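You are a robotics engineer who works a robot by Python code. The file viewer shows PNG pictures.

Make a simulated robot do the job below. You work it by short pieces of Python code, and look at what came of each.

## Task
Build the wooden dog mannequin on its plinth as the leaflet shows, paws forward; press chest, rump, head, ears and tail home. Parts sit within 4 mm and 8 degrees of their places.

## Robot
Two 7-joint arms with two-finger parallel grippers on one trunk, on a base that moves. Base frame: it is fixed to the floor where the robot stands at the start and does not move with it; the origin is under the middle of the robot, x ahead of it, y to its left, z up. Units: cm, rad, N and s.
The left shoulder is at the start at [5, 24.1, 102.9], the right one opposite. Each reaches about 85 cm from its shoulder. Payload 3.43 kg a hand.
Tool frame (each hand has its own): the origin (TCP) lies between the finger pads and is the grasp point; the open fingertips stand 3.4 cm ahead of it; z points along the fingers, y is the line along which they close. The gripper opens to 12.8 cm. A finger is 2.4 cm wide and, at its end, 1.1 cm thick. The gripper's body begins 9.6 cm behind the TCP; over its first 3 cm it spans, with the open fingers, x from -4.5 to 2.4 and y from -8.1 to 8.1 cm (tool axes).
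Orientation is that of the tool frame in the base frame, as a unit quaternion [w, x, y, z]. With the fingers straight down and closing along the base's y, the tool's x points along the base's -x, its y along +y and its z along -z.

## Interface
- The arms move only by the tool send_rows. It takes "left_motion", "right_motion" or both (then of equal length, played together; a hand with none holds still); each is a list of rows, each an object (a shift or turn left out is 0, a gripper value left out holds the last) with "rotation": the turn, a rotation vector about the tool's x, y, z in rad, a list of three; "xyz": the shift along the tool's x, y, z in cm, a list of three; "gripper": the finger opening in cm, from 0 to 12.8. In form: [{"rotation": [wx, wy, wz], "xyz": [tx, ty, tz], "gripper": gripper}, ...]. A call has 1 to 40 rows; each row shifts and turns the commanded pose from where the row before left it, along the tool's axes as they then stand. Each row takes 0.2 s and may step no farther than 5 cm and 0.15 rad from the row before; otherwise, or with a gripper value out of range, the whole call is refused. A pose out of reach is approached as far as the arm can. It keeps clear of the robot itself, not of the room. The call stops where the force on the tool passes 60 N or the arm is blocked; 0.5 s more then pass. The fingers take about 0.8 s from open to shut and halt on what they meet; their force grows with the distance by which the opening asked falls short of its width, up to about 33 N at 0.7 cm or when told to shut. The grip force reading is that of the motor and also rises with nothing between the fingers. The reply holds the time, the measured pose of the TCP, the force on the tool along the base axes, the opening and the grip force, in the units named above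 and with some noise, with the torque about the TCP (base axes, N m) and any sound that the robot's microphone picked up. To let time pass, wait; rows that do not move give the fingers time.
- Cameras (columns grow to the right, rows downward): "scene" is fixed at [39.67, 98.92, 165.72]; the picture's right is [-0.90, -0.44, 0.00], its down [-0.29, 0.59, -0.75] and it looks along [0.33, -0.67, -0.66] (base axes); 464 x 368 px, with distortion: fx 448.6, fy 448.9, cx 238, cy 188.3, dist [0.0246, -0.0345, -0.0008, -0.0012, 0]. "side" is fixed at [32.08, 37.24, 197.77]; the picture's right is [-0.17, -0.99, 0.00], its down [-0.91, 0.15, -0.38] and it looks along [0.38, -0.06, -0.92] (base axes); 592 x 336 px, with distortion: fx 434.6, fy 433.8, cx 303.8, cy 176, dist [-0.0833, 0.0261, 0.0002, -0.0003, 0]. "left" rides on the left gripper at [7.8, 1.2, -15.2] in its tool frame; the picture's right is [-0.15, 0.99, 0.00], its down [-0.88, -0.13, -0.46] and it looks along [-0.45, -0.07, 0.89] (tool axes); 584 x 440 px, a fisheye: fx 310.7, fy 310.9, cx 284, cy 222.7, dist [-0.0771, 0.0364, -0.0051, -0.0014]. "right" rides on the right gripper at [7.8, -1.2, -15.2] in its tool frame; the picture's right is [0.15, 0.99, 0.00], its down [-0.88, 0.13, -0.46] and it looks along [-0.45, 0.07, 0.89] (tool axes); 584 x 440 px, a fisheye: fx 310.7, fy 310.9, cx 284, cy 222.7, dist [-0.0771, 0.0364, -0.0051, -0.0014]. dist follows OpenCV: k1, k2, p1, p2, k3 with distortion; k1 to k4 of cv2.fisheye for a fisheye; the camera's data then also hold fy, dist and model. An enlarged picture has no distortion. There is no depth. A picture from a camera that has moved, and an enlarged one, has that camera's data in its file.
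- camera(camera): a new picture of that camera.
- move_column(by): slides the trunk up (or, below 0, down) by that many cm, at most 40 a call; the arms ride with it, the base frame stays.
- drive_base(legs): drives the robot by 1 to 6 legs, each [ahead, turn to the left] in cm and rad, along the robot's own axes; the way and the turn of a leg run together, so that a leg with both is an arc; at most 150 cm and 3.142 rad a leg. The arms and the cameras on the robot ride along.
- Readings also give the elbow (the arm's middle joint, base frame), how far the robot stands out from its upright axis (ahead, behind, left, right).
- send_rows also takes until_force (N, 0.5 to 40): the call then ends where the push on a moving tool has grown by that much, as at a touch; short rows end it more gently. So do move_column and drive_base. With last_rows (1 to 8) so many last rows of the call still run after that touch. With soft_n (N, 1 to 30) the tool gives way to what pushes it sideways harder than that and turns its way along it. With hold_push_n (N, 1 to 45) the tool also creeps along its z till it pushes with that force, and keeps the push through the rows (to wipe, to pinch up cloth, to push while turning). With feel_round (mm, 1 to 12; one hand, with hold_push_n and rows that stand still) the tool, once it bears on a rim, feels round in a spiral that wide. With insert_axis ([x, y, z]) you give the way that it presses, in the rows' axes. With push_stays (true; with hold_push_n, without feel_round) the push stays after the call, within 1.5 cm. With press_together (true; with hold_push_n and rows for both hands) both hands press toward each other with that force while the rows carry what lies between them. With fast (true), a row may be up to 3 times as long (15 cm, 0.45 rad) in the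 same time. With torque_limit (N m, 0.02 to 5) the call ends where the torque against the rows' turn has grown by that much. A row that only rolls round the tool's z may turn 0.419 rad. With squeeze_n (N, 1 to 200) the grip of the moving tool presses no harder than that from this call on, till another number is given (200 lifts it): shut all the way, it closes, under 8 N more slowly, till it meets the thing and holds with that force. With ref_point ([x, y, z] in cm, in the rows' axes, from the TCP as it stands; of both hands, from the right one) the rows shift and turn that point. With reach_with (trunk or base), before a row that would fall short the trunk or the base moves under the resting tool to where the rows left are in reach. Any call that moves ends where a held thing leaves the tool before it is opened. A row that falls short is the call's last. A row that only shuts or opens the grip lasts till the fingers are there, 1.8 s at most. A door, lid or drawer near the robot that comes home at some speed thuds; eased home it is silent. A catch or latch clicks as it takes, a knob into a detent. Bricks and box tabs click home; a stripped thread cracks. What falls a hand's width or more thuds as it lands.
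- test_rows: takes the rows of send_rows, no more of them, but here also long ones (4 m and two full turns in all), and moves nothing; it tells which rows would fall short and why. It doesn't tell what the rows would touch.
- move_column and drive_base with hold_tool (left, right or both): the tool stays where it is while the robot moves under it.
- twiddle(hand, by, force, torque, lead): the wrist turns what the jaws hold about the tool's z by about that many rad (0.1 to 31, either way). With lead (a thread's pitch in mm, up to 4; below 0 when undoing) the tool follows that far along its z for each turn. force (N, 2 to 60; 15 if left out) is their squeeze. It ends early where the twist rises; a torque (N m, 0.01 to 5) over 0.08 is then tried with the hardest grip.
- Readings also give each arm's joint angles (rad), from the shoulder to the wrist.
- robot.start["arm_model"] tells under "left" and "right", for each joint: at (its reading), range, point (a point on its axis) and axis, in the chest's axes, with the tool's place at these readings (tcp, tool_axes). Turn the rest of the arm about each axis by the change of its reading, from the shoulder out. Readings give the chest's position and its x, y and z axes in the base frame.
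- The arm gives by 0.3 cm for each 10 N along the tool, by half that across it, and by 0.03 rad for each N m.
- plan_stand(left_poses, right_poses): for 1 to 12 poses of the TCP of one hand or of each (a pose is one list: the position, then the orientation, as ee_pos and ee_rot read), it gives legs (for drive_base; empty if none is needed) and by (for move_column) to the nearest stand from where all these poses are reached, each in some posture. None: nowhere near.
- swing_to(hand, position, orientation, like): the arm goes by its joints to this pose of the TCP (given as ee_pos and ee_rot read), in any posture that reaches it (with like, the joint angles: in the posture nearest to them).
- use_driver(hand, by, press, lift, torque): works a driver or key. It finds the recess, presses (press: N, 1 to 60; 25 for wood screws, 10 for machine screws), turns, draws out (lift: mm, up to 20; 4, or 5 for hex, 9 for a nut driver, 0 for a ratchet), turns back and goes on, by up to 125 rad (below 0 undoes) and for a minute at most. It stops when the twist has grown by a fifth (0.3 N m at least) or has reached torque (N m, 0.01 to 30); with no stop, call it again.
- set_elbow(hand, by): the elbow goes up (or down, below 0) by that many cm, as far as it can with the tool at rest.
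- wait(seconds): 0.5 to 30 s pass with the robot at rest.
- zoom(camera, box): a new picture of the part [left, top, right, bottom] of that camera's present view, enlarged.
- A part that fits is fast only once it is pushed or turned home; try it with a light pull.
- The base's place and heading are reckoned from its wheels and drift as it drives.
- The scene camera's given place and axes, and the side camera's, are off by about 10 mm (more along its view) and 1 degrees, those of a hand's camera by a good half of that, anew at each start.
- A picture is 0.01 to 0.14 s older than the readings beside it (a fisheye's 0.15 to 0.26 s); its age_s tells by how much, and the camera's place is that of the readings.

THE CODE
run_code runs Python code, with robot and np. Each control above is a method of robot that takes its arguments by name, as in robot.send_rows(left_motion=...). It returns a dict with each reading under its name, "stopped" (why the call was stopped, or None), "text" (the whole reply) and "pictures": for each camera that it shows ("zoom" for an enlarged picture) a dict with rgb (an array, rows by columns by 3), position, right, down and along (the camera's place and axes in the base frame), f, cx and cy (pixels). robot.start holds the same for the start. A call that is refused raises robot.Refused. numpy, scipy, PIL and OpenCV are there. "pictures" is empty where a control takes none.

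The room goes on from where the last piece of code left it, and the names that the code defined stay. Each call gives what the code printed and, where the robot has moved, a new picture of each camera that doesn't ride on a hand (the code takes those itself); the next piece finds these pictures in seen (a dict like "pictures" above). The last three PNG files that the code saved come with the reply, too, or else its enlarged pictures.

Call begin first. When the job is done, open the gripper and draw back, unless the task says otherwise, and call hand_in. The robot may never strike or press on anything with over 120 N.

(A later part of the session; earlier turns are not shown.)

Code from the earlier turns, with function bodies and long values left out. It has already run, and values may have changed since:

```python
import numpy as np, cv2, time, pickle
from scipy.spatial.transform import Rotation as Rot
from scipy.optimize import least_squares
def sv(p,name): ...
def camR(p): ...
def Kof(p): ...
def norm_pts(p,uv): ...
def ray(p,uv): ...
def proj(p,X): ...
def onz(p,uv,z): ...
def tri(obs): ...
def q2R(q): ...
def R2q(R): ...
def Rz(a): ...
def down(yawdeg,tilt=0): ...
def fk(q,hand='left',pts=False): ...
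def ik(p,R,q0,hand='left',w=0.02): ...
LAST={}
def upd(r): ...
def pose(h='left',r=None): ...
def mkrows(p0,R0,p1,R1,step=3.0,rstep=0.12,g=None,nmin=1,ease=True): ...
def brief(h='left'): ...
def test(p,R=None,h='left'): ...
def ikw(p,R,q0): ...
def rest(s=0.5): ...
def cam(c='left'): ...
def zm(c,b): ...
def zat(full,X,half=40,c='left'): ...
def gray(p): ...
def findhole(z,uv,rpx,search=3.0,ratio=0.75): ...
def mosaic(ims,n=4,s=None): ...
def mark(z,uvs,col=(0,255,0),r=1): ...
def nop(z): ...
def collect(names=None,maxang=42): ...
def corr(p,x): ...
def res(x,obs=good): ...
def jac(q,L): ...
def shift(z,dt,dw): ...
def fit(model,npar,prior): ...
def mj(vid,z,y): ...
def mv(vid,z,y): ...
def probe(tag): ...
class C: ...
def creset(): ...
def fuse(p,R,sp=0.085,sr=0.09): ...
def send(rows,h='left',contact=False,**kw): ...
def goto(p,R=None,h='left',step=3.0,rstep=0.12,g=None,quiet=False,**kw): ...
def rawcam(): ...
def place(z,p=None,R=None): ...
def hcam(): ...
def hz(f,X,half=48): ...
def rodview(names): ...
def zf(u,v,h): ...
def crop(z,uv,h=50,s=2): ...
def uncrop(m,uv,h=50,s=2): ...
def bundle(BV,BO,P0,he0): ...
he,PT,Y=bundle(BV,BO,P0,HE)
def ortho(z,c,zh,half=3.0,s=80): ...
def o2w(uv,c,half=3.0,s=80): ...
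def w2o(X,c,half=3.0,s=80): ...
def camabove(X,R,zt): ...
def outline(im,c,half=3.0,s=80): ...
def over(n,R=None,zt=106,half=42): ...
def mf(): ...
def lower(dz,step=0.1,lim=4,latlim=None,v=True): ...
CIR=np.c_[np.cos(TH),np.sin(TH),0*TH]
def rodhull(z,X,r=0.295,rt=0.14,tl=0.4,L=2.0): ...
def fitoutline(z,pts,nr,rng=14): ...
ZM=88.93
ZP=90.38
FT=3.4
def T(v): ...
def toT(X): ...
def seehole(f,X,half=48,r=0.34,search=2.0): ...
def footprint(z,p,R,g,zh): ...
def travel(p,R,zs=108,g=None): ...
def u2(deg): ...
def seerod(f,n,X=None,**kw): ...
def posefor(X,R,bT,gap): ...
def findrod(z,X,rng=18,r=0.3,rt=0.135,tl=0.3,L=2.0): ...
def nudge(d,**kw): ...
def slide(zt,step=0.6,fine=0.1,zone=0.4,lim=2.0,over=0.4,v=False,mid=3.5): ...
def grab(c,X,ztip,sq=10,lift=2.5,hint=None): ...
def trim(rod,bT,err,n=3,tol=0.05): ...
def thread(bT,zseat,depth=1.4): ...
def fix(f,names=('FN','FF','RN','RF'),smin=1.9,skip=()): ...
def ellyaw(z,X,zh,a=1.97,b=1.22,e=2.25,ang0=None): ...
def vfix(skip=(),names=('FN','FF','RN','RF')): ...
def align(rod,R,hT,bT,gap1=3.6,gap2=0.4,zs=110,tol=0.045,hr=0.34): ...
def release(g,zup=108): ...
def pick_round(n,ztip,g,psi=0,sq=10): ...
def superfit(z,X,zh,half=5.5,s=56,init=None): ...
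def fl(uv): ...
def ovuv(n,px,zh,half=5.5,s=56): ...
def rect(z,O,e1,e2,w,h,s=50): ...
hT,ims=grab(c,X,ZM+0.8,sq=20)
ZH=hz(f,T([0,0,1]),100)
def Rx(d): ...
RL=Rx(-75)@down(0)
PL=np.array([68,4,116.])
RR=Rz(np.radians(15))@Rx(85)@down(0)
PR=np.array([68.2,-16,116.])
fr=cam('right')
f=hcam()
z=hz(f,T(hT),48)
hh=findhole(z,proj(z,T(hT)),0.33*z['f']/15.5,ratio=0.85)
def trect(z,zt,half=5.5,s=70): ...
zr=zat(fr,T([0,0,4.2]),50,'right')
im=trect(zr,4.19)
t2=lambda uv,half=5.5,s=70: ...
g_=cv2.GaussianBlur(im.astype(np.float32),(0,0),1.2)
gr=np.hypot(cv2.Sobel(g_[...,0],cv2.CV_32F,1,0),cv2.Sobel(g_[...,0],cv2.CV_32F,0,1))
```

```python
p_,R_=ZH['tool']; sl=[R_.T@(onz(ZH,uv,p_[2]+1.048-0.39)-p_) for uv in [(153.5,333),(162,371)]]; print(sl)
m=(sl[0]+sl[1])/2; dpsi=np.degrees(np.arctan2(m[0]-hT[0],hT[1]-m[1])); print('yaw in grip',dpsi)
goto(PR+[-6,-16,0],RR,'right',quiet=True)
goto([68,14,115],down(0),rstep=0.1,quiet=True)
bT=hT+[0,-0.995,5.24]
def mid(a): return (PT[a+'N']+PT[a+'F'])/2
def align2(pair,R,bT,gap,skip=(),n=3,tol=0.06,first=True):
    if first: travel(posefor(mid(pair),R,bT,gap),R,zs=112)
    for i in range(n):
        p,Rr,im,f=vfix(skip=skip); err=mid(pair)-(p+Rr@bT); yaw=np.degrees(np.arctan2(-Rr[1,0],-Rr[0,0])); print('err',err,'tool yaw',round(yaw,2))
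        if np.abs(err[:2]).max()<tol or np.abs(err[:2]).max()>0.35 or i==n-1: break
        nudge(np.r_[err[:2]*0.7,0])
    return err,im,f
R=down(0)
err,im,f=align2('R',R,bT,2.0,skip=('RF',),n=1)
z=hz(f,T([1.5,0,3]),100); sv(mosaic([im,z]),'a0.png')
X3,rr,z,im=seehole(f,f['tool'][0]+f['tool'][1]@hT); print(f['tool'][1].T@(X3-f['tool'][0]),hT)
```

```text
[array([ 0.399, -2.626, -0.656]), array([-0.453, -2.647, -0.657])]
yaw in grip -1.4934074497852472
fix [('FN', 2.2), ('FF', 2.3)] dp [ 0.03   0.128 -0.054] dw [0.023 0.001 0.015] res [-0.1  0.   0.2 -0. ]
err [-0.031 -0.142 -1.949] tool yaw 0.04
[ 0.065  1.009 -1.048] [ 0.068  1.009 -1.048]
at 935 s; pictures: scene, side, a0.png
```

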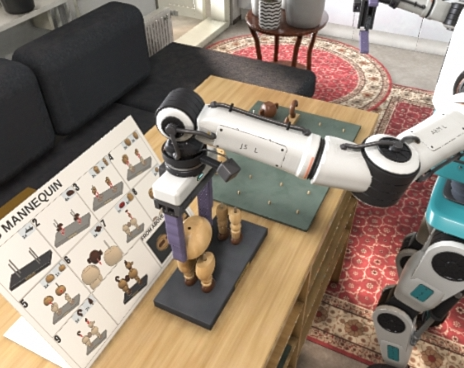

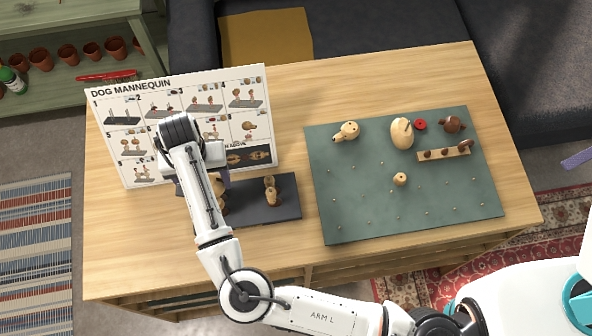

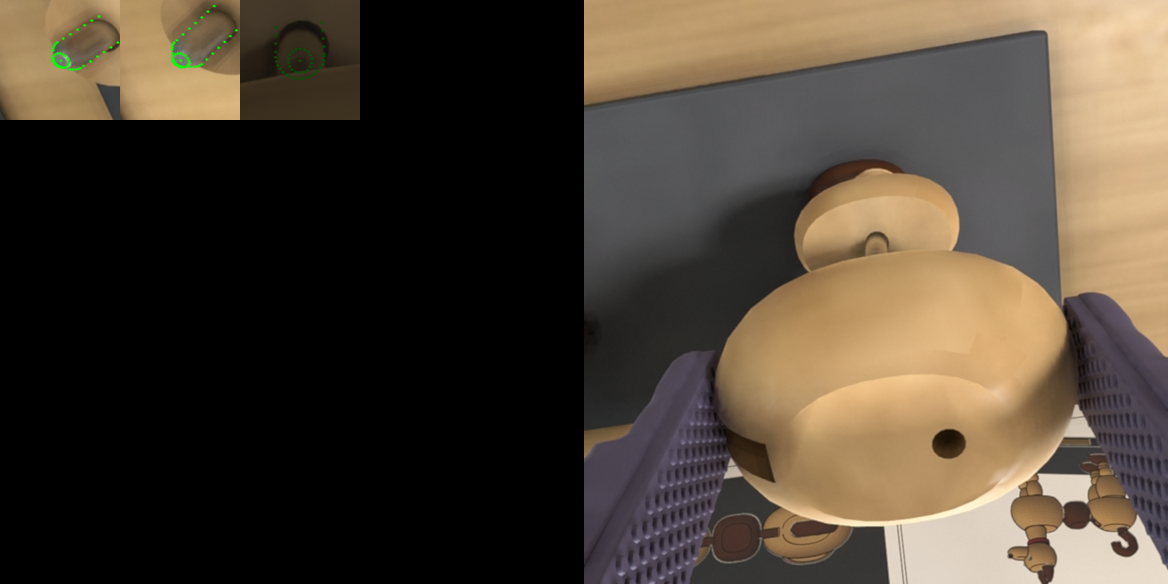

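```python
goto(C.p+[0,-0.1,4.5],quiet=True); goto(C.p+[0,0,-1.5],quiet=True)
err,im,f=align2('R',R,bT,5,skip=('RF',),n=2,first=False); im0=im
CORN=np.array([65.5,59.3,ZP]); zc0=hz(f,CORN,40); o0=ortho(zc0,CORN,ZP,half=2,s=60)
goto(C.p+[err[0]*.7,err[1]*.7,err[2]+0.4],step=1,quiet=True)
err,im,f=align2('R',R,bT,5,skip=('RF','RN'),n=1,first=False)
zc1=hz(f,CORN,40); o1=ortho(zc1,CORN,ZP,half=2,s=60)
z=hz(f,PT['RN']-[0,0,1.4],40); im2=mark(z,[proj(z,PT['RN']-[0,0,1.45]+0.3*c_) for c_ in CIR[::4]])
sv(mosaic([mosaic([im0,im,mosaic([o0,o1])],1),im2]),'a0.png')
```

```text
fix [('FN', 2.0), ('FF', 2.1), ('RN', 1.8)] dp [ 0.009  0.097 -0.072] dw [ 0.029 -0.004 -0.041] res [  5.1   0.   -0.8 -15.5   0.1   0.1]
err [ 0.015 -0.038 -4.941] tool yaw 0.02
fix [('FN', 2.2), ('FF', 2.2)] dp [ 0.008  0.066 -0.092] dw [0.018 0.004 0.002] res [ 0.1  0.2 -0.1 -0.2]
err [ 0.026  0.017 -0.365] tool yaw 0.07
at 940 s; pictures: scene, side, a0.png
```

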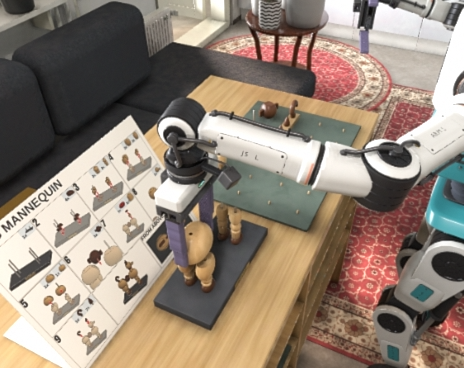

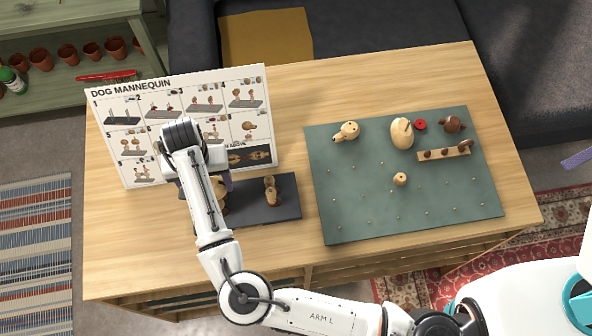

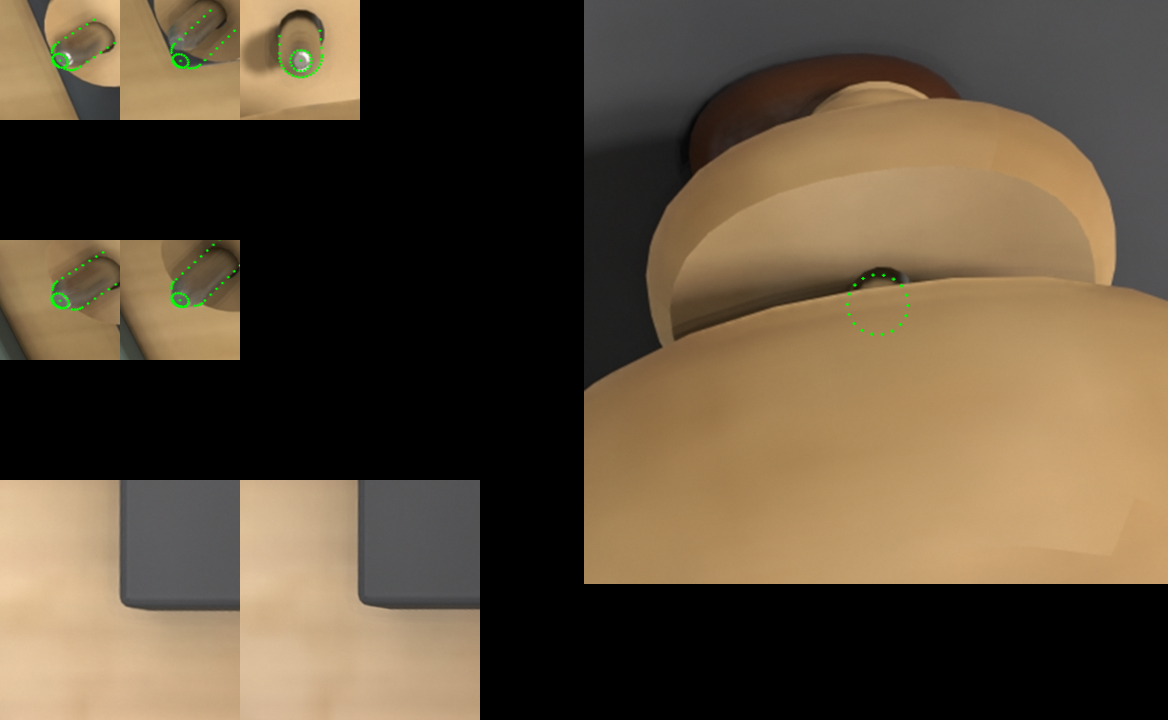

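```python
def push(bT,zend,lim,step=0.1,nmax=40,latgain=0.02):
    lat=np.zeros(3)
    for i in range(nmax):
        r=send([{'xyz':list(map(float,C.R.T@(lat+[0,0,-step])))}]+[{}]*4,contact=True)
        F=mf(); print('  cmd',T(bT),'read z',round(LAST['left_ee_pos'][2]-bT[2],2),'F',F,'M',LAST['left_moment'],LAST['left_opening'])
        lat=np.r_[np.clip(F[:2]*latgain,-0.05,0.05),0]*(np.hypot(F[0],F[1])>0.8)
        if F[2]>lim or r['stopped'] or np.hypot(F[0],F[1])>8 or T(bT)[2]<zend: break
push(bT,99.4,7)
f=hcam(); X3,rr,z,im=seehole(f,T(hT)); print(toT(X3),hT)
sc=cam('scene'); sv(zat(sc,[71.8,52,100],38,'scene'),'a1.png')
```

```text
cmd [ 71.816  52.267 101.514] read z 101.46 F [-0.12  0.   -1.55] M [0.02, -0.03, -0.02] 8.27
  cmd [ 71.816  52.267 101.414] read z 101.27 F [-0.1  -0.22 -1.3 ] M [-0.03, 0.01, 0.01] 8.27
  cmd [ 71.816  52.267 101.314] read z 101.34 F [-0.14  0.05 -0.95] M [-0.04, 0.0, 0.01] 8.27
  cmd [ 71.816  52.267 101.214] read z 101.22 F [-0.07  0.47 -1.26] M [0.02, 0.04, -0.01] 8.27
  cmd [ 71.816  52.267 101.114] read z 101.06 F [ 0.1   0.07 -1.37] M [-0.01, 0.02, -0.01] 8.27
  cmd [ 71.816  52.267 101.014] read z 101.01 F [ 0.31 -0.23 -1.11] M [0.0, -0.02, 0.02] 8.27
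  cmd [ 71.816  52.267 100.914] read z 100.81 F [-0.02 -0.09 -0.99] M [0.0, 0.0, 0.01] 8.27
  cmd [ 71.816  52.267 100.814] read z 100.75 F [-0.11  0.09 -0.77] M [-0.02, 0.02, 0.0] 8.27
  cmd [ 71.816  52.267 100.714] read z 100.71 F [-0.33  0.01 -1.21] M [-0.01, -0.01, -0.01] 8.27
  cmd [ 71.816  52.267 100.614] read z 100.56 F [ 0.16  0.53 -0.77] M [0.05, -0.01, 0.0] 8.27
  cmd [ 71.816  52.267 100.514] read z 100.53 F [-0.05 -0.05 -1.28] M [-0.02, 0.0, -0.04] 8.27
  cmd [ 71.816  52.267 100.414] read z 100.48 F [ 0.11  0.11 -1.45] M [0.0, -0.03, -0.03] 8.27
  cmd [ 71.816  52.267 100.314] read z 100.31 F [ 0.03 -0.13 -1.25] M [0.01, -0.01, 0.0] 8.27
  cmd [ 71.816  52.267 100.214] read z 100.34 F [ 0.51  0.94 -0.55] M [0.1, -0.07, 0.02] 8.27
  cmd [ 71.826  52.285 100.114] read z 100.27 F [ 0.18 -0.32 -1.02] M [0.0, -0.01, 0.02] 8.27
  cmd [ 71.826  52.285 100.014] read z 100.13 F [ 0.08  0.   -1.46] M [-0.02, 0.02, 0.02] 8.27
  cmd [71.826 52.285 99.914] read z 99.95 F [ 0.19  0.27 -1.47] M [0.02, 0.02, -0.01] 8.27
  cmd [71.826 52.285 99.814] read z 99.82 F [ 0.01  0.18 -1.13] M [-0.01, 0.02, 0.02] 8.27
  cmd [71.826 52.285 99.714] read z 99.67 F [ 0.01 -0.31 -1.19] M [0.02, -0.01, -0.02] 8.27
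  cmd [71.826 52.285 99.614] read z 99.71 F [ 0.41  0.15 -0.86] M [-0.01, -0.04, -0.02] 8.27
  cmd [71.826 52.285 99.514] read z 99.69 F [ 0.14  0.12 -0.52] M [-0.02, 0.03, 0.0] 8.27
  cmd [71.826 52.285 99.414] read z 99.68 F [0.24 0.52 2.2 ] M [-0.02, 0.0, -0.03] 8.27
['heard: snap']
  cmd [71.826 52.285 99.314] read z 99.7 F [1.04 2.38 5.21] M [-0.19, 0.01, -0.04] 8.27
[ 0.03   1.019 -1.048] [ 0.068  1.009 -1.048]
at 965 s; pictures: scene, side, a1.png
```

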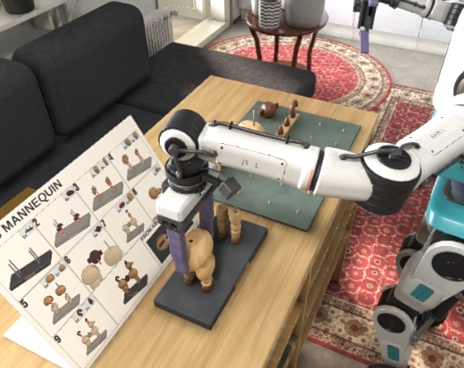

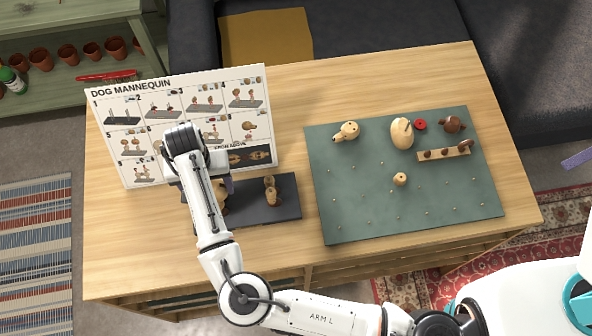

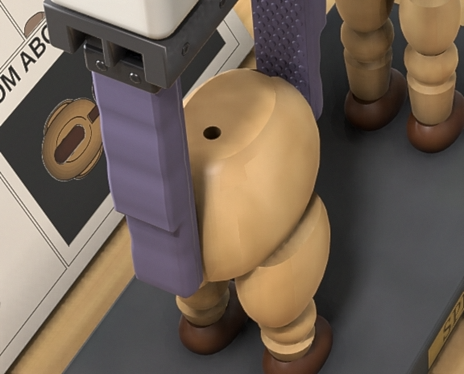

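```python
print(LAST['text'][-200:])
push(bT,98.9,12,nmax=4)
for i in range(12):
    nudge([0,0,0.1]); F=mf(); print(T(bT)[2].round(2),round(LAST['left_ee_pos'][2]-bT[2],2),F)
    if F[2]<-3.2 or T(bT)[2]>100.1: break
```

```text
-0.078]
stands out: [52.2, 28.0, 70.2, 57.0]
chest position: [24.67, -7.7, 122.33]
chest axes: [[0.9969, -0.079, 0.0003], [0.079, 0.9969, 0.0002], [-0.0003, -0.0002, 1.0]]
heard: snap
stops so far: 1
  cmd [71.826 52.285 99.214] read z 99.7 F [0.57 2.09 6.48] M [-0.12, 0.02, -0.03] 8.27
  cmd [71.837 52.327 99.114] read z 99.7 F [0.75 2.52 8.43] M [-0.16, 0.03, -0.07] 8.27
  cmd [71.852 52.377 99.014] read z 99.7 F [-0.01  2.9  10.29] M [-0.11, -0.01, -0.08] 8.27
  cmd [71.852 52.427 98.914] read z 99.7 F [ 0.15  1.64 11.79] M [-0.07, 0.01, -0.04] 8.27
99.01 99.7 [ 0.13  1.18 11.84]
99.11 99.7 [0.18 0.8  9.6 ]
99.21 99.7 [0.38 0.49 7.99]
99.31 99.7 [ 0.63 -0.13  6.04]
99.41 99.73 [ 1.07 -0.02  4.8 ]
99.51 99.73 [ 0.36 -1.35  1.97]
99.61 99.73 [ 1.08 -0.69  0.13]
99.71 99.73 [ 0.75 -2.45 -2.64]
99.81 99.73 [ 1.27 -3.34 -4.58]
at 978 s; pictures: scene, side
```

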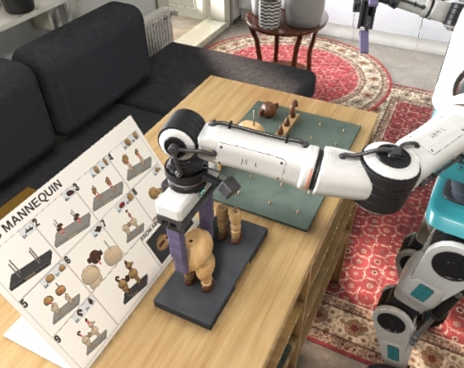

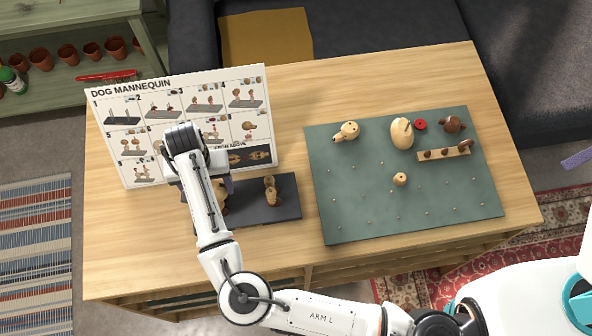

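```python
nudge([0.02,-0.07,-0.2]); print(mf())
send([{'gripper':9.6}]+[{}]*3,contact=True); print(mf())
goto(C.p+[0,0,2],step=0.7,quiet=True); goto([C.p[0],C.p[1],112],quiet=True)
goto([76,48,112],down(0),quiet=True); rest(); f=hcam(); p,Rr,im=fix(f,names=('FN','FF')); f=place(f,p,Rr)
TH0=np.array([71.85,53.35,104.9]); X,rr,z,im2=seehole(f,TH0); print(X,rr); LM=[(z,proj(z,X))]
goto([66,44,112],down(30),quiet=True); rest(); f=hcam(); p,Rr,im=fix(f,names=('FN','FF')); f=place(f,p,Rr)
X,rr,z,im3=seehole(f,TH0); print(X,rr); LM.append((z,proj(z,X)))
goto([72,40,111],down(0),quiet=True); rest(); f=hcam(); p,Rr,im=fix(f,names=('FN','FF')); f=place(f,p,Rr)
X,rr,z,im4=seehole(f,TH0); print(X,rr)
if X is not None: LM.append((z,proj(z,X)))
print(tri(LM)); sv(mosaic([im2,im3,im4],3,400),'a0.png')
sc=cam('scene'); sv(zat(sc,[71.8,50,98],42,'scene'),'a1.png')
```

```text
[ 0.57 -0.32  0.01]
[-0.03 -0.15 -0.18]
fix [('FN', 2.2), ('FF', 2.2)] dp [ 0.063 -0.017  0.013] dw [-0.004 -0.012  0.005] res [-0.  0.  0. -0.]
[ 71.886  53.393 104.9  ] 0.3310893472222278
fix [('FN', 2.1)] dp [-0.021 -0.078 -0.003] dw [-0.014  0.004 -0.006] res [-0. -0.]
[ 71.886  53.326 104.9  ] 0.3274602688746112
fix [('FN', 2.0), ('FF', 2.3)] dp [-0.011 -0.007 -0.142] dw [0.    0.016 0.015] res [-0.3  0.7  0.3 -0.7]
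[ 71.868  53.244 104.9  ] 0.3245590877520403
(array([ 71.936,  53.396, 104.741]), array([0.041, 0.039, 0.047]))
at 989 s; pictures: scene, side, a0.png, a1.png
```

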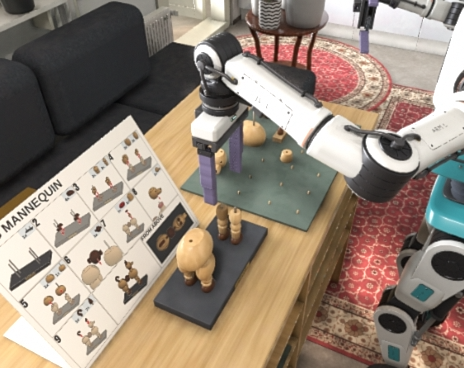

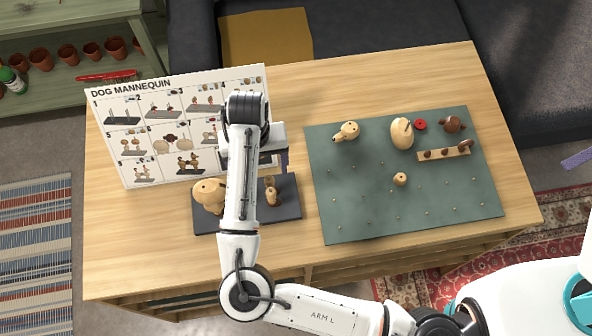

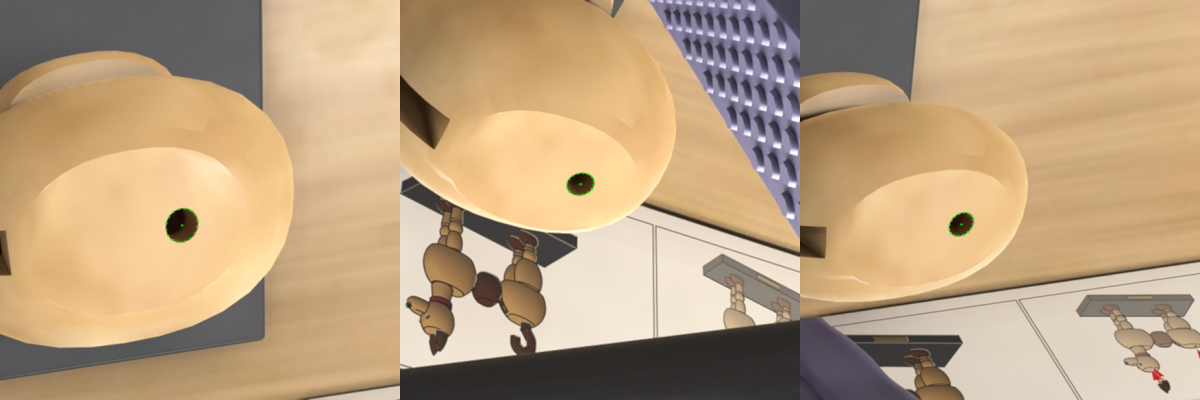

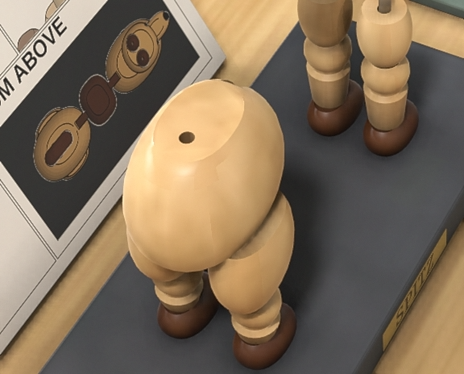

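```python
src15=r'''
LMK={}
def add_patch(n,f,X,half=1.0,s=60):
    z=hz(f,X,40); LMK[n]=('patch',np.array(X,float),ortho(z,X,X[2],half,s).astype(np.float32),half,s); return LMK[n][2].astype(np.uint8)
def add_hole(n,f,X,r=0.33):
    c,rr,z,im=seehole(f,np.array(X,float),r=r); LMK[n]=('hole',c,r); return c
def see_lm(f,n):
    if n in LMK:
        L=LMK[n]
        if L[0]=='hole':
            c,rr,z,im=seehole(f,L[1],r=L[2])
            if c is None: return None,crop(im,proj(z,L[1]),60,1)
            uv=proj(z,c); return (L[1],z,uv,0.5),crop(im,uv,60,1)
        if L[0]=='rod':
            X,s,z,im=seerod(f,n,X=L[1]); uv=proj(z,X)
            return ((L[1],z,uv,1.0) if s>1.75 else None),crop(im,uv,60,1)
        _,X,tp,half,s=L; z=hz(f,X,40); m=0.4
        o=ortho(z,X,X[2],half+m,s).astype(np.float32); cc=cv2.matchTemplate(o,tp,cv2.TM_CCOEFF_NORMED)
        iy,ix=np.unravel_index(cc.argmax(),cc.shape); im=cv2.resize(o.astype(np.uint8),(120,120))
        if cc.max()<0.85 or min(ix,iy)==0 or max(ix,iy)==cc.shape[0]-1: print(n,'no match',cc.max()); return None,im//3
        pk=lambda a,b,c:0.5*(a-c)/(a-2*b+c)
        dx=ix+pk(*cc[iy,ix-1:ix+2])-m*s; dy=iy+pk(*cc[iy-1:iy+2,ix])-m*s
        return (X,z,proj(z,X+[-dy/s,-dx/s,0]),1.0),im
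    X,s,z,im=seerod(f,n); uv=proj(z,X)
    return ((PT[n],z,uv,1.0) if s>1.75 else None),crop(im,uv,60,1)
def vfix2(names):
    rest(); f=hcam(); obs=[]; ims=[]; used=[]
    for n in names:
        o,im=see_lm(f,n); ims.append(im)
        if o is not None: obs.append(o); used.append(n)
    def r(x):
        out=[]
        for X,z,uv,sg in obs:
            c=(X-z['position']-x[:3])@(Rot.from_rotvec(x[3:]).as_matrix()@camR(z))
            out+=list((c[:2]/c[2]*z['f']+[z['cx'],z['cy']]-uv)/sg)
        return np.r_[out,x[:3]/0.15,x[3:]/np.radians([0.1,0.1,0.2])]
    s=least_squares(r,np.zeros(6),loss='cauchy',f_scale=2.0)
    dR=Rot.from_rotvec(s.x[3:]).as_matrix(); o=f['position']; p=o+s.x[:3]+dR@(C.p-o); Rr=dR@C.R
    print('fix',used,'dp',p-C.p,'dw',np.degrees(s.x[3:]),'res',s.fun[:2*len(obs)].round(1))
    return p,Rr,mosaic(ims,6),place(f,p,Rr)
'''
exec(src15); open('lib15.py','w').write(src15)
LMK['tail']=('hole',np.array([71.87,53.37,104.85]),0.33)
goto([71.9,38.3,109],down(0),quiet=True); goto([71.9,38.3,105.7],step=1,quiet=True)
p,Rr,im,f=vfix2(['FN','FF','tail'])
print(add_hole('tail',f,LMK['tail'][1]))
i1=add_patch('cFN',f,[65.55,31.4,ZP]); i2=add_patch('cRN',f,[65.5,59.3,ZP])
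sv(mosaic([im,mosaic([i1,i2]),f],1),'a0.png')
```

```text
fix ['FN', 'FF', 'tail'] dp [-0.007 -0.003 -0.042] dw [-0.004  0.006  0.154] res [ 0.3  1.1 -0.4 -0.9  0.1 -0.2]
[ 71.87   53.367 104.85 ]
at 991 s; pictures: scene, side, a0.png
```

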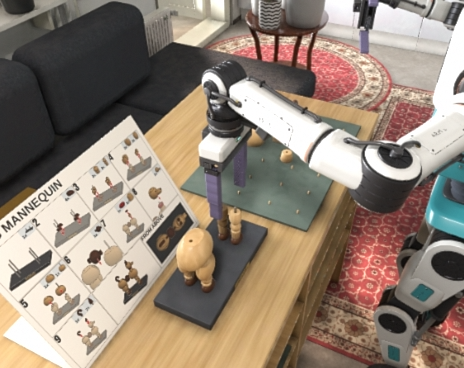

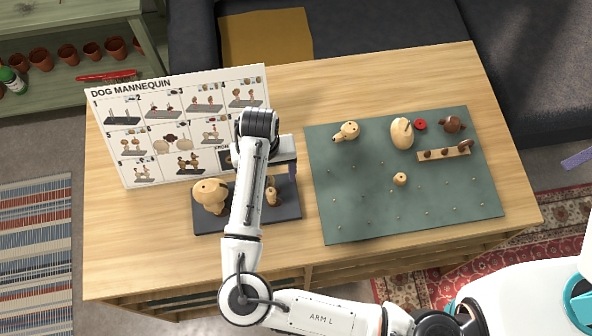

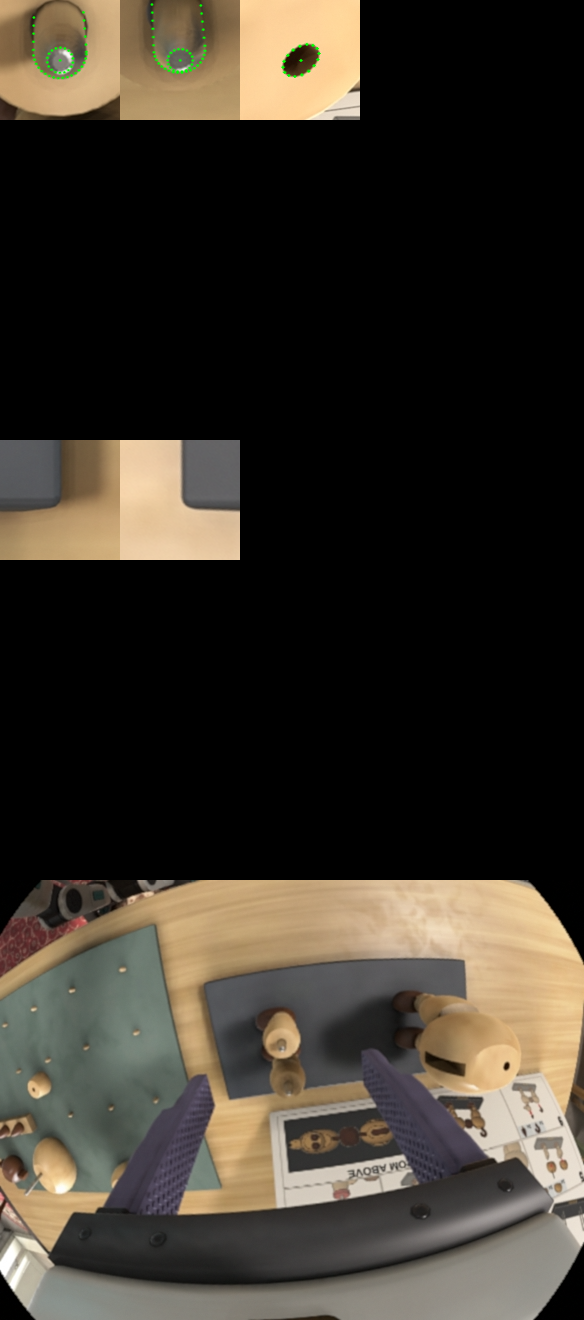

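```python
PT['pin0']=np.array([83.30,0.017,99.855]); ang=180.08; R=down(ang-270); g=10.4
c=PT['pin0']-1.0*u2(ang)
travel([c[0],c[1],101],R,g=g,zs=110)
f=hcam(); X,s,z,im=seerod(f,'pin0'); print(X-PT['pin0'],s)
c=X-1.0*u2(ang)
z2=hz(f,[c[0],c[1],92],115); sv(mosaic([im,mark(z2,footprint(z2,c,R,g,ZM+1.0))]),'a1.png')
```

```text
[-0.006  0.022  0.   ] 2.0120041088654848
at 998 s; pictures: scene, side, a1.png
```

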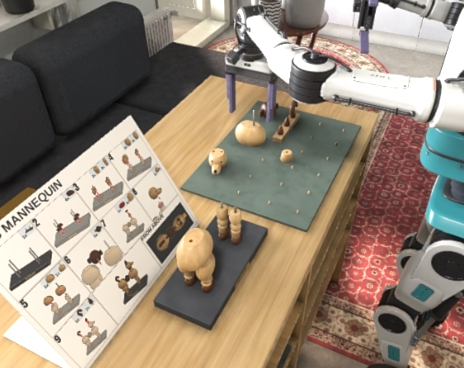

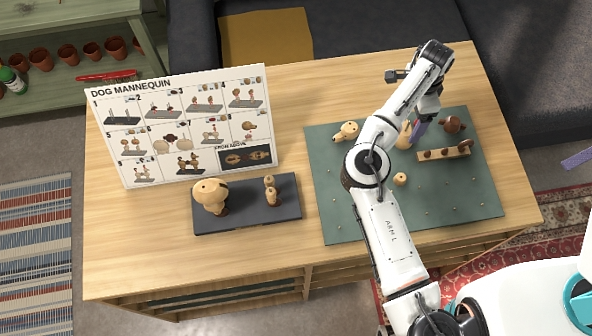

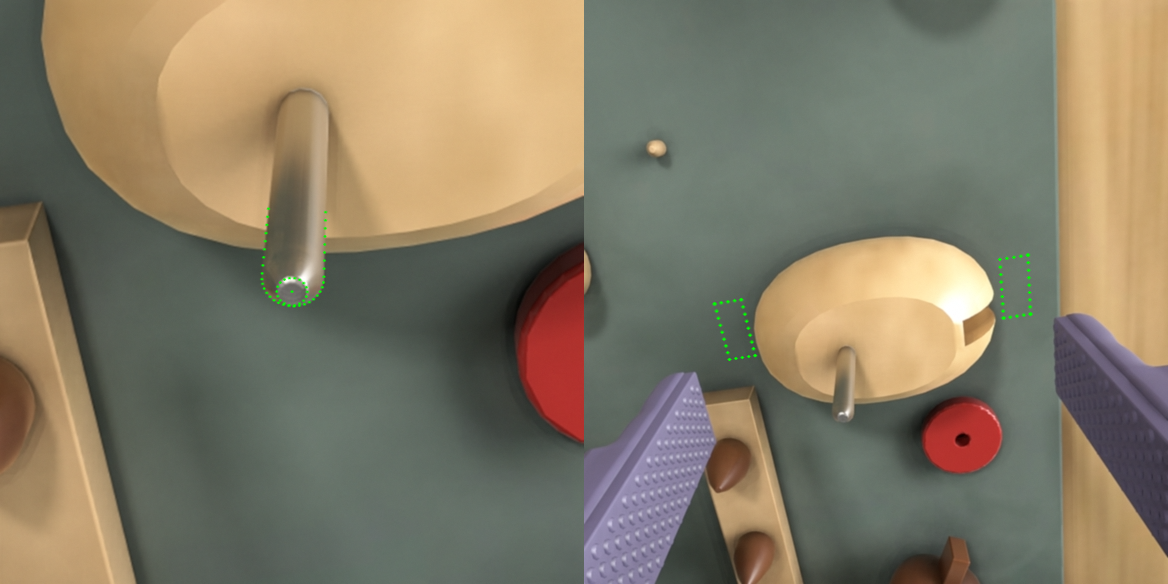

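```python
goto([c[0],c[1],ZM+1.0+FT],step=1.2,quiet=True); rest(); print(mf())
f=hcam(); X1,s,z,im1=seerod(f,'pin0',X=X); print('before',toT(X1),s); Z0=hz(f,T([0,0,0]),115)
send([{'gripper':0.0}],squeeze_n=20); rest(0.8); print('grip',LAST['left_opening'],LAST['left_gripper_force'],mf())
f=hcam(); X2,s,z,im2=seerod(f,'pin0',X=X); pT=toT(X2); print('gripped',pT,s); zt_bot=C.p[2]-ZM
goto(C.p+[0,0,2.5],step=0.5,quiet=True); rest(); print(mf())
f=hcam(); X3,s,z,im3=seerod(f,'pin0',X=T(pT)); print('lifted',toT(X3),s); pT=toT(X3); ZH=hz(f,T([0,0,0]),115)
sv(mosaic([im3,Z0,ZH],3,480),'a0.png')
goto([c[0],c[1],108],quiet=True); goto([70,8,115],down(0),quiet=True,rstep=0.1)
goto(PL,RL,rstep=0.1); goto(PR,RR,'right'); rest(0.8)
fr=cam('right'); zr=zat(fr,T([0,0,zt_bot]),54,'right'); sv(trect(zr,zt_bot,half=6),'a1.png')
```

```text
[-0.31  0.33  0.48]
before [-0.011 -1.047 -6.526] 1.8560233816045533
grip 9.0 19.2 [ 0.32  0.05 -0.09]
gripped [-0.01  -1.001 -6.526] 1.8440158019977009
[-0.07 -0.29 -1.24]
lifted [-0.01  -1.001 -6.526] 1.763103058370444
t=1014.0 left p=[ 68.16   3.95 116.06] w=[-74.89   0.12   0.  ] F=[-0.1, -0.3, -0.9] M=[0.01, 0.0, 0.03] op=9.0 gf=19.3 stop=None
t=1016.0 right p=[ 68.06 -15.94 116.11] w=[84.5  10.85 12.23] F=[0.9, 0.4, 0.8] M=[0.0, -0.03, 0.01] op=12.78 gf=0.1 stop=None
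at 1017 s; pictures: scene, side, a0.png, a1.png
```

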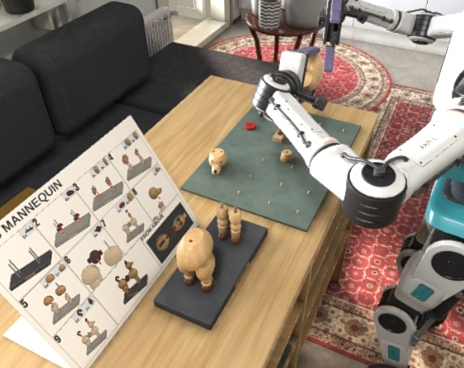

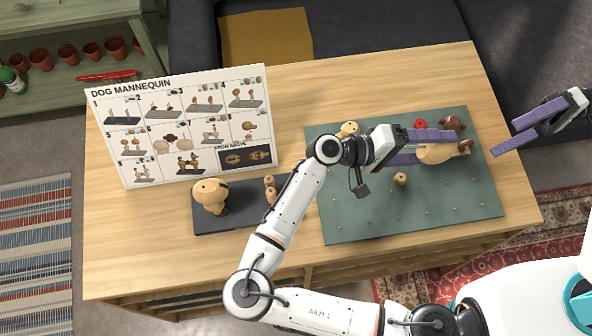

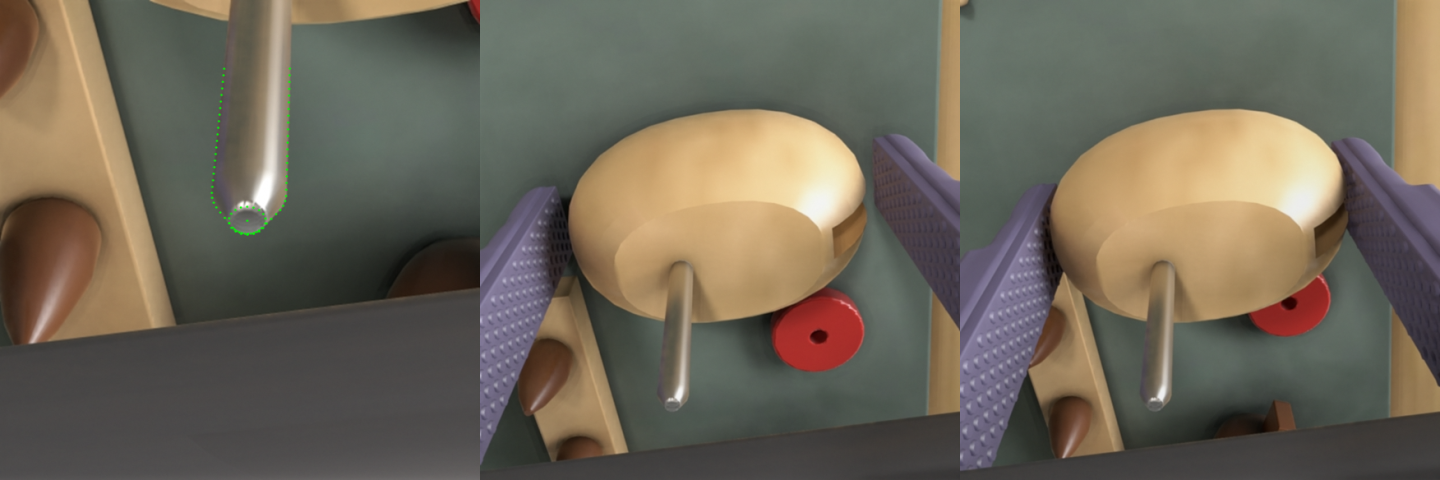

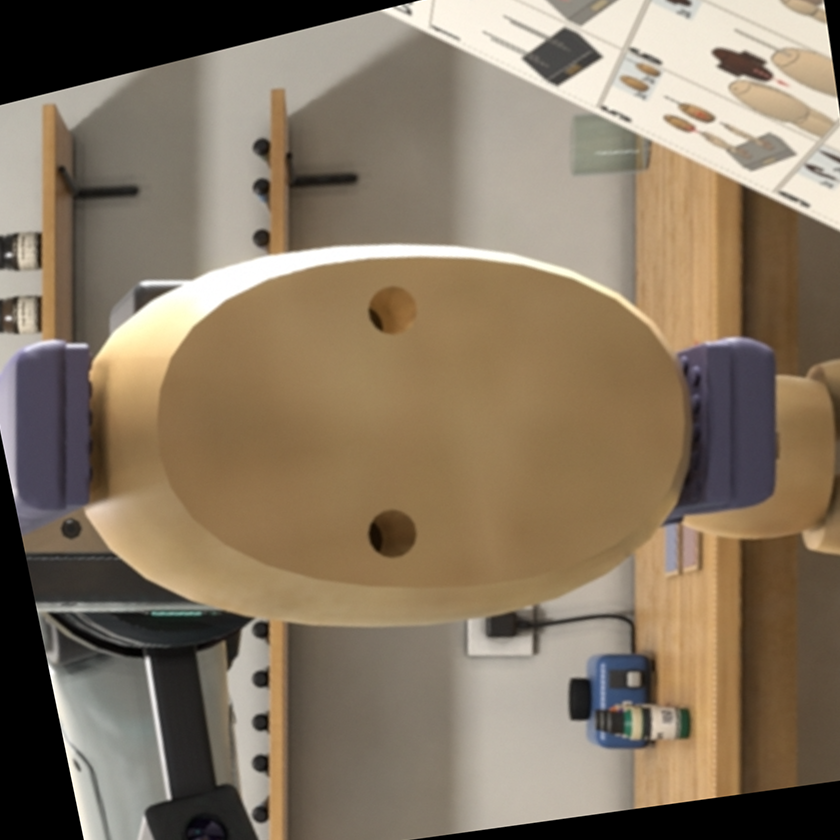

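```python
def grid(im,half,s,step=1):
    im=im.copy()
    for k in np.arange(-int(half),int(half)+1,step):
        u=int(round((k+half)*s-0.5)); col=(255,0,0) if k==0 else (0,200,255)
        cv2.line(im,(u,0),(u,im.shape[0]),col,1); cv2.line(im,(0,u),(im.shape[1],u),col,1)
    return im
print('right cam in left tool',toT(zr['position']),zt_bot)
a=trect(zr,3.4,half=6)
f=hcam(); z=hz(f,T([0,0,-1.6]),90); b=trect(z,zt_bot-5.97,half=4.2,s=100)
sv(mosaic([grid(a,6,70,6),grid(b,4.2,100)]),'a1.png')
```

```text
right cam in left tool [ 3.552 -9.659 35.422] 4.397502989903103
at 1017 s; pictures: a1.png
```

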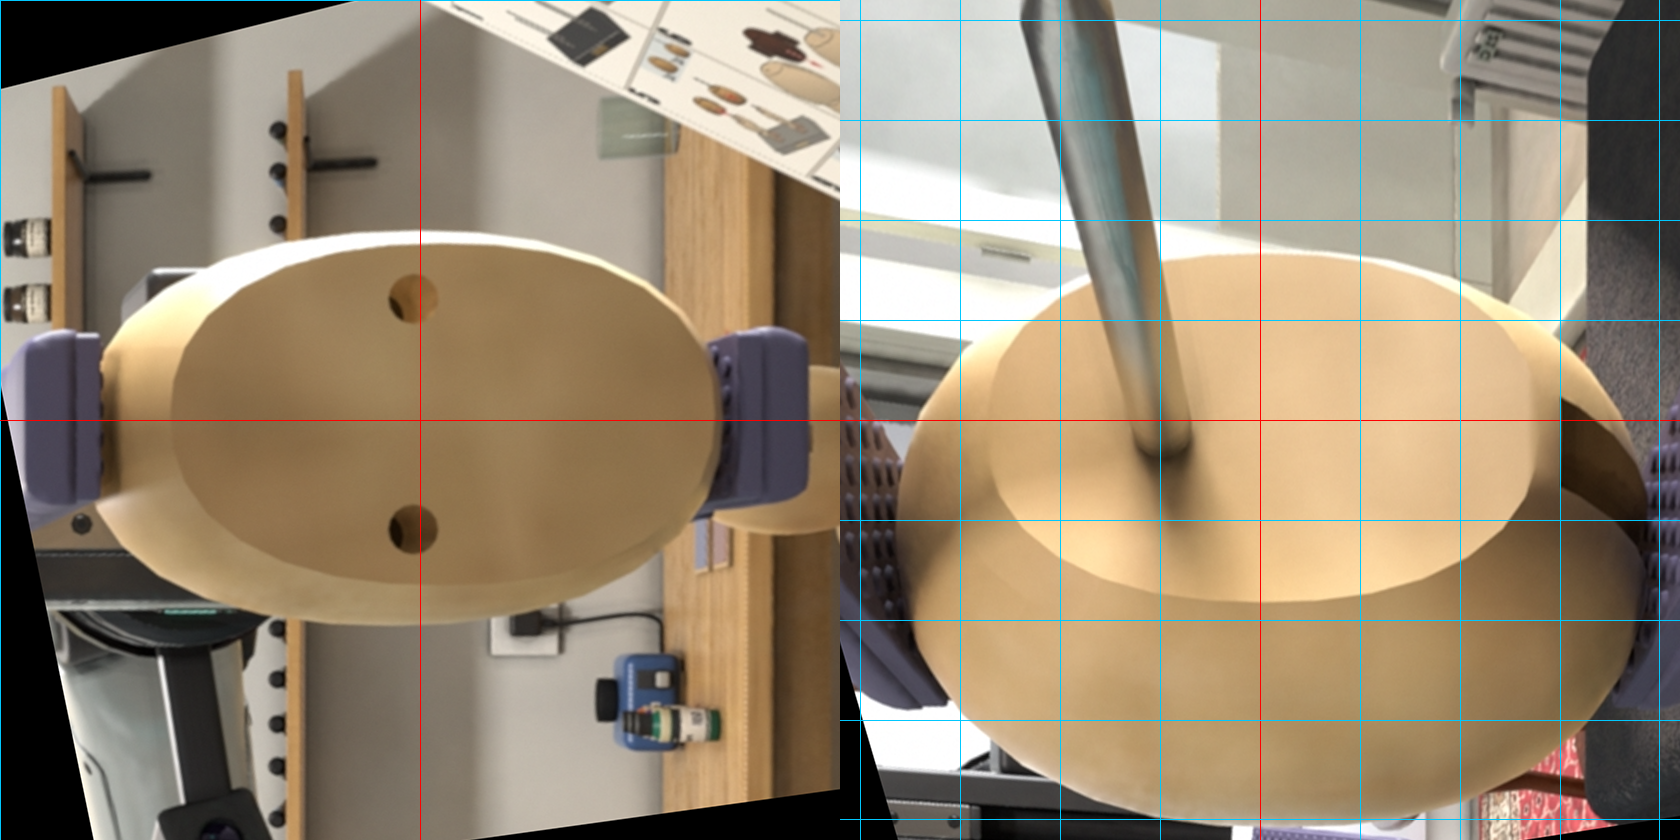

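```python
goto(PR+[-6,-16,0],RR,'right',quiet=True)
goto([68,14,115],down(0),rstep=0.1,quiet=True)
bT=np.array([0.075,-0.37,4.40]); R=down(0)
def align3(target,R,bT,gap,names,n=3,tol=0.06,zs=112,first=True):
    if first:
        travel(posefor(target,R,bT,gap+2),R,zs=zs); goto(posefor(target,R,bT,gap),R,step=0.8,quiet=True)
    for i in range(n):
        p,Rr,im,f=vfix2(names); err=np.array(target)-(p+Rr@bT); yaw=np.degrees(np.arctan2(-Rr[1,0],-Rr[0,0])); print('err',err,'tool yaw',round(yaw,2))
        if np.abs(err[:2]).max()<tol or np.abs(err[:2]).max()>0.35 or i==n-1: break
        nudge(np.r_[err[:2]*0.7,0])
    return err,im,f
err,im,f=align3(mid('F'),R,bT,0.45,['tail','cFN','cRN'])
z=hz(f,T([1.5,0,3]),110); sv(mosaic([im,mark(z,[proj(z,PT['FN']-[0,0,1.45]+0.3*c_) for c_ in CIR[::4]])]),'a0.png')
```

```text
fix ['tail', 'cFN', 'cRN'] dp [ 0.136  0.009 -0.014] dw [0.091 0.031 0.112] res [-0.2  0.1  0.   0.2  0.6 -0.4]
err [-0.182 -0.014 -0.454] tool yaw 0.15
fix ['tail', 'cFN', 'cRN'] dp [0.066 0.044 0.03 ] dw [0.074 0.022 0.147] res [-0.2  0.  -0.   0.2  0.5 -0.3]
err [ 0.014 -0.038 -0.499] tool yaw 0.18
at 1030 s; pictures: scene, side, a0.png
```

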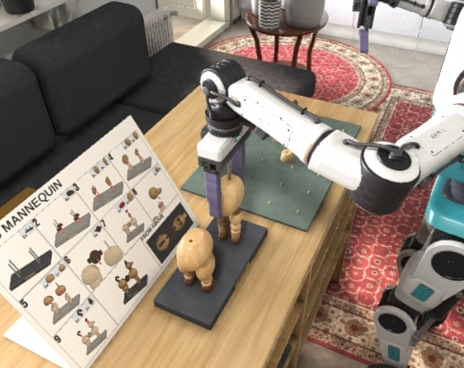

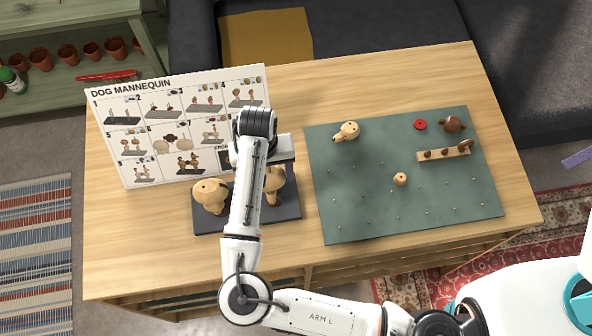

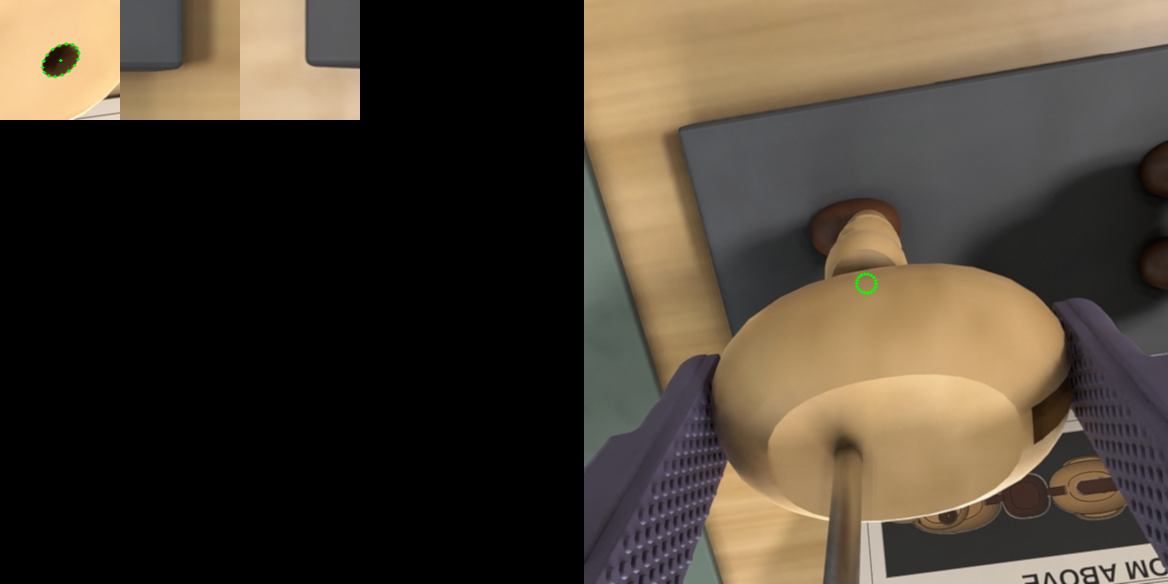

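```python
push(bT,99.8,3)
if T(bT)[2]<99.85: push(bT,98.8,11,nmax=12)
sc=cam('scene'); sv(zat(sc,[71.8,42,101],42,'scene'),'a1.png')
```

```text
cmd [ 71.837  38.315 101.425] read z 101.54 F [-0.02 -0.08 -1.07] M [0.03, 0.0, 0.0] 9.0
  cmd [ 71.837  38.315 101.325] read z 101.38 F [ 0.07  0.12 -1.3 ] M [0.0, -0.01, -0.02] 9.0
  cmd [ 71.837  38.315 101.225] read z 101.25 F [ 0.02 -0.13 -1.37] M [0.0, -0.01, -0.01] 9.0
  cmd [ 71.837  38.315 101.125] read z 101.25 F [-0.06 -0.05 -1.49] M [-0.01, 0.02, 0.01] 9.0
  cmd [ 71.837  38.315 101.025] read z 101.0 F [-0.24  0.02 -1.24] M [-0.01, 0.03, -0.03] 9.0
  cmd [ 71.837  38.315 100.925] read z 101.07 F [ 0.11 -0.02 -1.47] M [-0.02, -0.01, -0.03] 9.0
  cmd [ 71.837  38.315 100.825] read z 100.9 F [-0.28 -0.03 -1.37] M [0.0, -0.01, 0.03] 9.0
  cmd [ 71.837  38.315 100.725] read z 100.74 F [ 0.09 -0.02 -1.5 ] M [0.0, 0.02, -0.01] 9.0
  cmd [ 71.837  38.315 100.625] read z 100.64 F [ 0.06  0.16 -1.45] M [0.01, -0.02, 0.0] 9.0
  cmd [ 71.837  38.315 100.525] read z 100.59 F [-0.28 -0.29 -1.19] M [-0.01, 0.0, 0.01] 9.0
  cmd [ 71.837  38.315 100.425] read z 100.43 F [-0.09 -0.14 -1.46] M [0.01, -0.02, 0.02] 9.0
  cmd [ 71.837  38.315 100.325] read z 100.27 F [ 0.13 -0.06 -1.31] M [0.0, -0.02, -0.01] 9.0
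  cmd [ 71.837  38.315 100.225] read z 100.33 F [ 0.12 -0.03 -1.19] M [-0.02, 0.0, -0.02] 9.0
  cmd [ 71.837  38.315 100.125] read z 100.13 F [-0.23  0.16 -1.4 ] M [0.03, 0.0, 0.0] 9.0
  cmd [ 71.837  38.315 100.025] read z 100.08 F [-0.13  0.1  -1.48] M [-0.05, 0.0, 0.0] 9.0
  cmd [71.837 38.315 99.925] read z 99.99 F [ 0.13 -0.06 -1.49] M [-0.02, 0.03, -0.02] 9.0
  cmd [71.837 38.315 99.825] read z 99.89 F [ 0.03  0.26 -1.31] M [0.04, 0.0, 0.01] 9.0
  cmd [71.837 38.315 99.725] read z 99.78 F [ 0.1   0.2  -1.47] M [-0.02, 0.01, 0.01] 9.0
  cmd [71.837 38.315 99.625] read z 99.67 F [ 0.29  0.07 -1.66] M [0.01, -0.01, 0.01] 9.0
['heard: snap']
  cmd [71.837 38.315 99.525] read z 99.64 F [0.13 0.3  1.37] M [0.02, 0.0, 0.02] 9.0
  cmd [71.837 38.315 99.425] read z 99.64 F [0.01 0.78 4.33] M [-0.02, 0.01, -0.03] 9.0
  cmd [71.837 38.315 99.325] read z 99.64 F [-0.26  1.1   5.93] M [-0.03, 0.0, 0.02] 9.0
  cmd [71.832 38.337 99.225] read z 99.64 F [-0.68  1.72  8.16] M [-0.02, 0.04, 0.04] 9.0
  cmd [71.818 38.371 99.125] read z 99.63 F [-0.56  1.42  9.39] M [0.05, -0.01, -0.01] 8.94
  cmd [71.807 38.4   99.025] read z 99.63 F [-0.34 -0.02 11.36] M [0.1, 0.04, 0.02] 8.94
at 1057 s; pictures: scene, side, a1.png
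```

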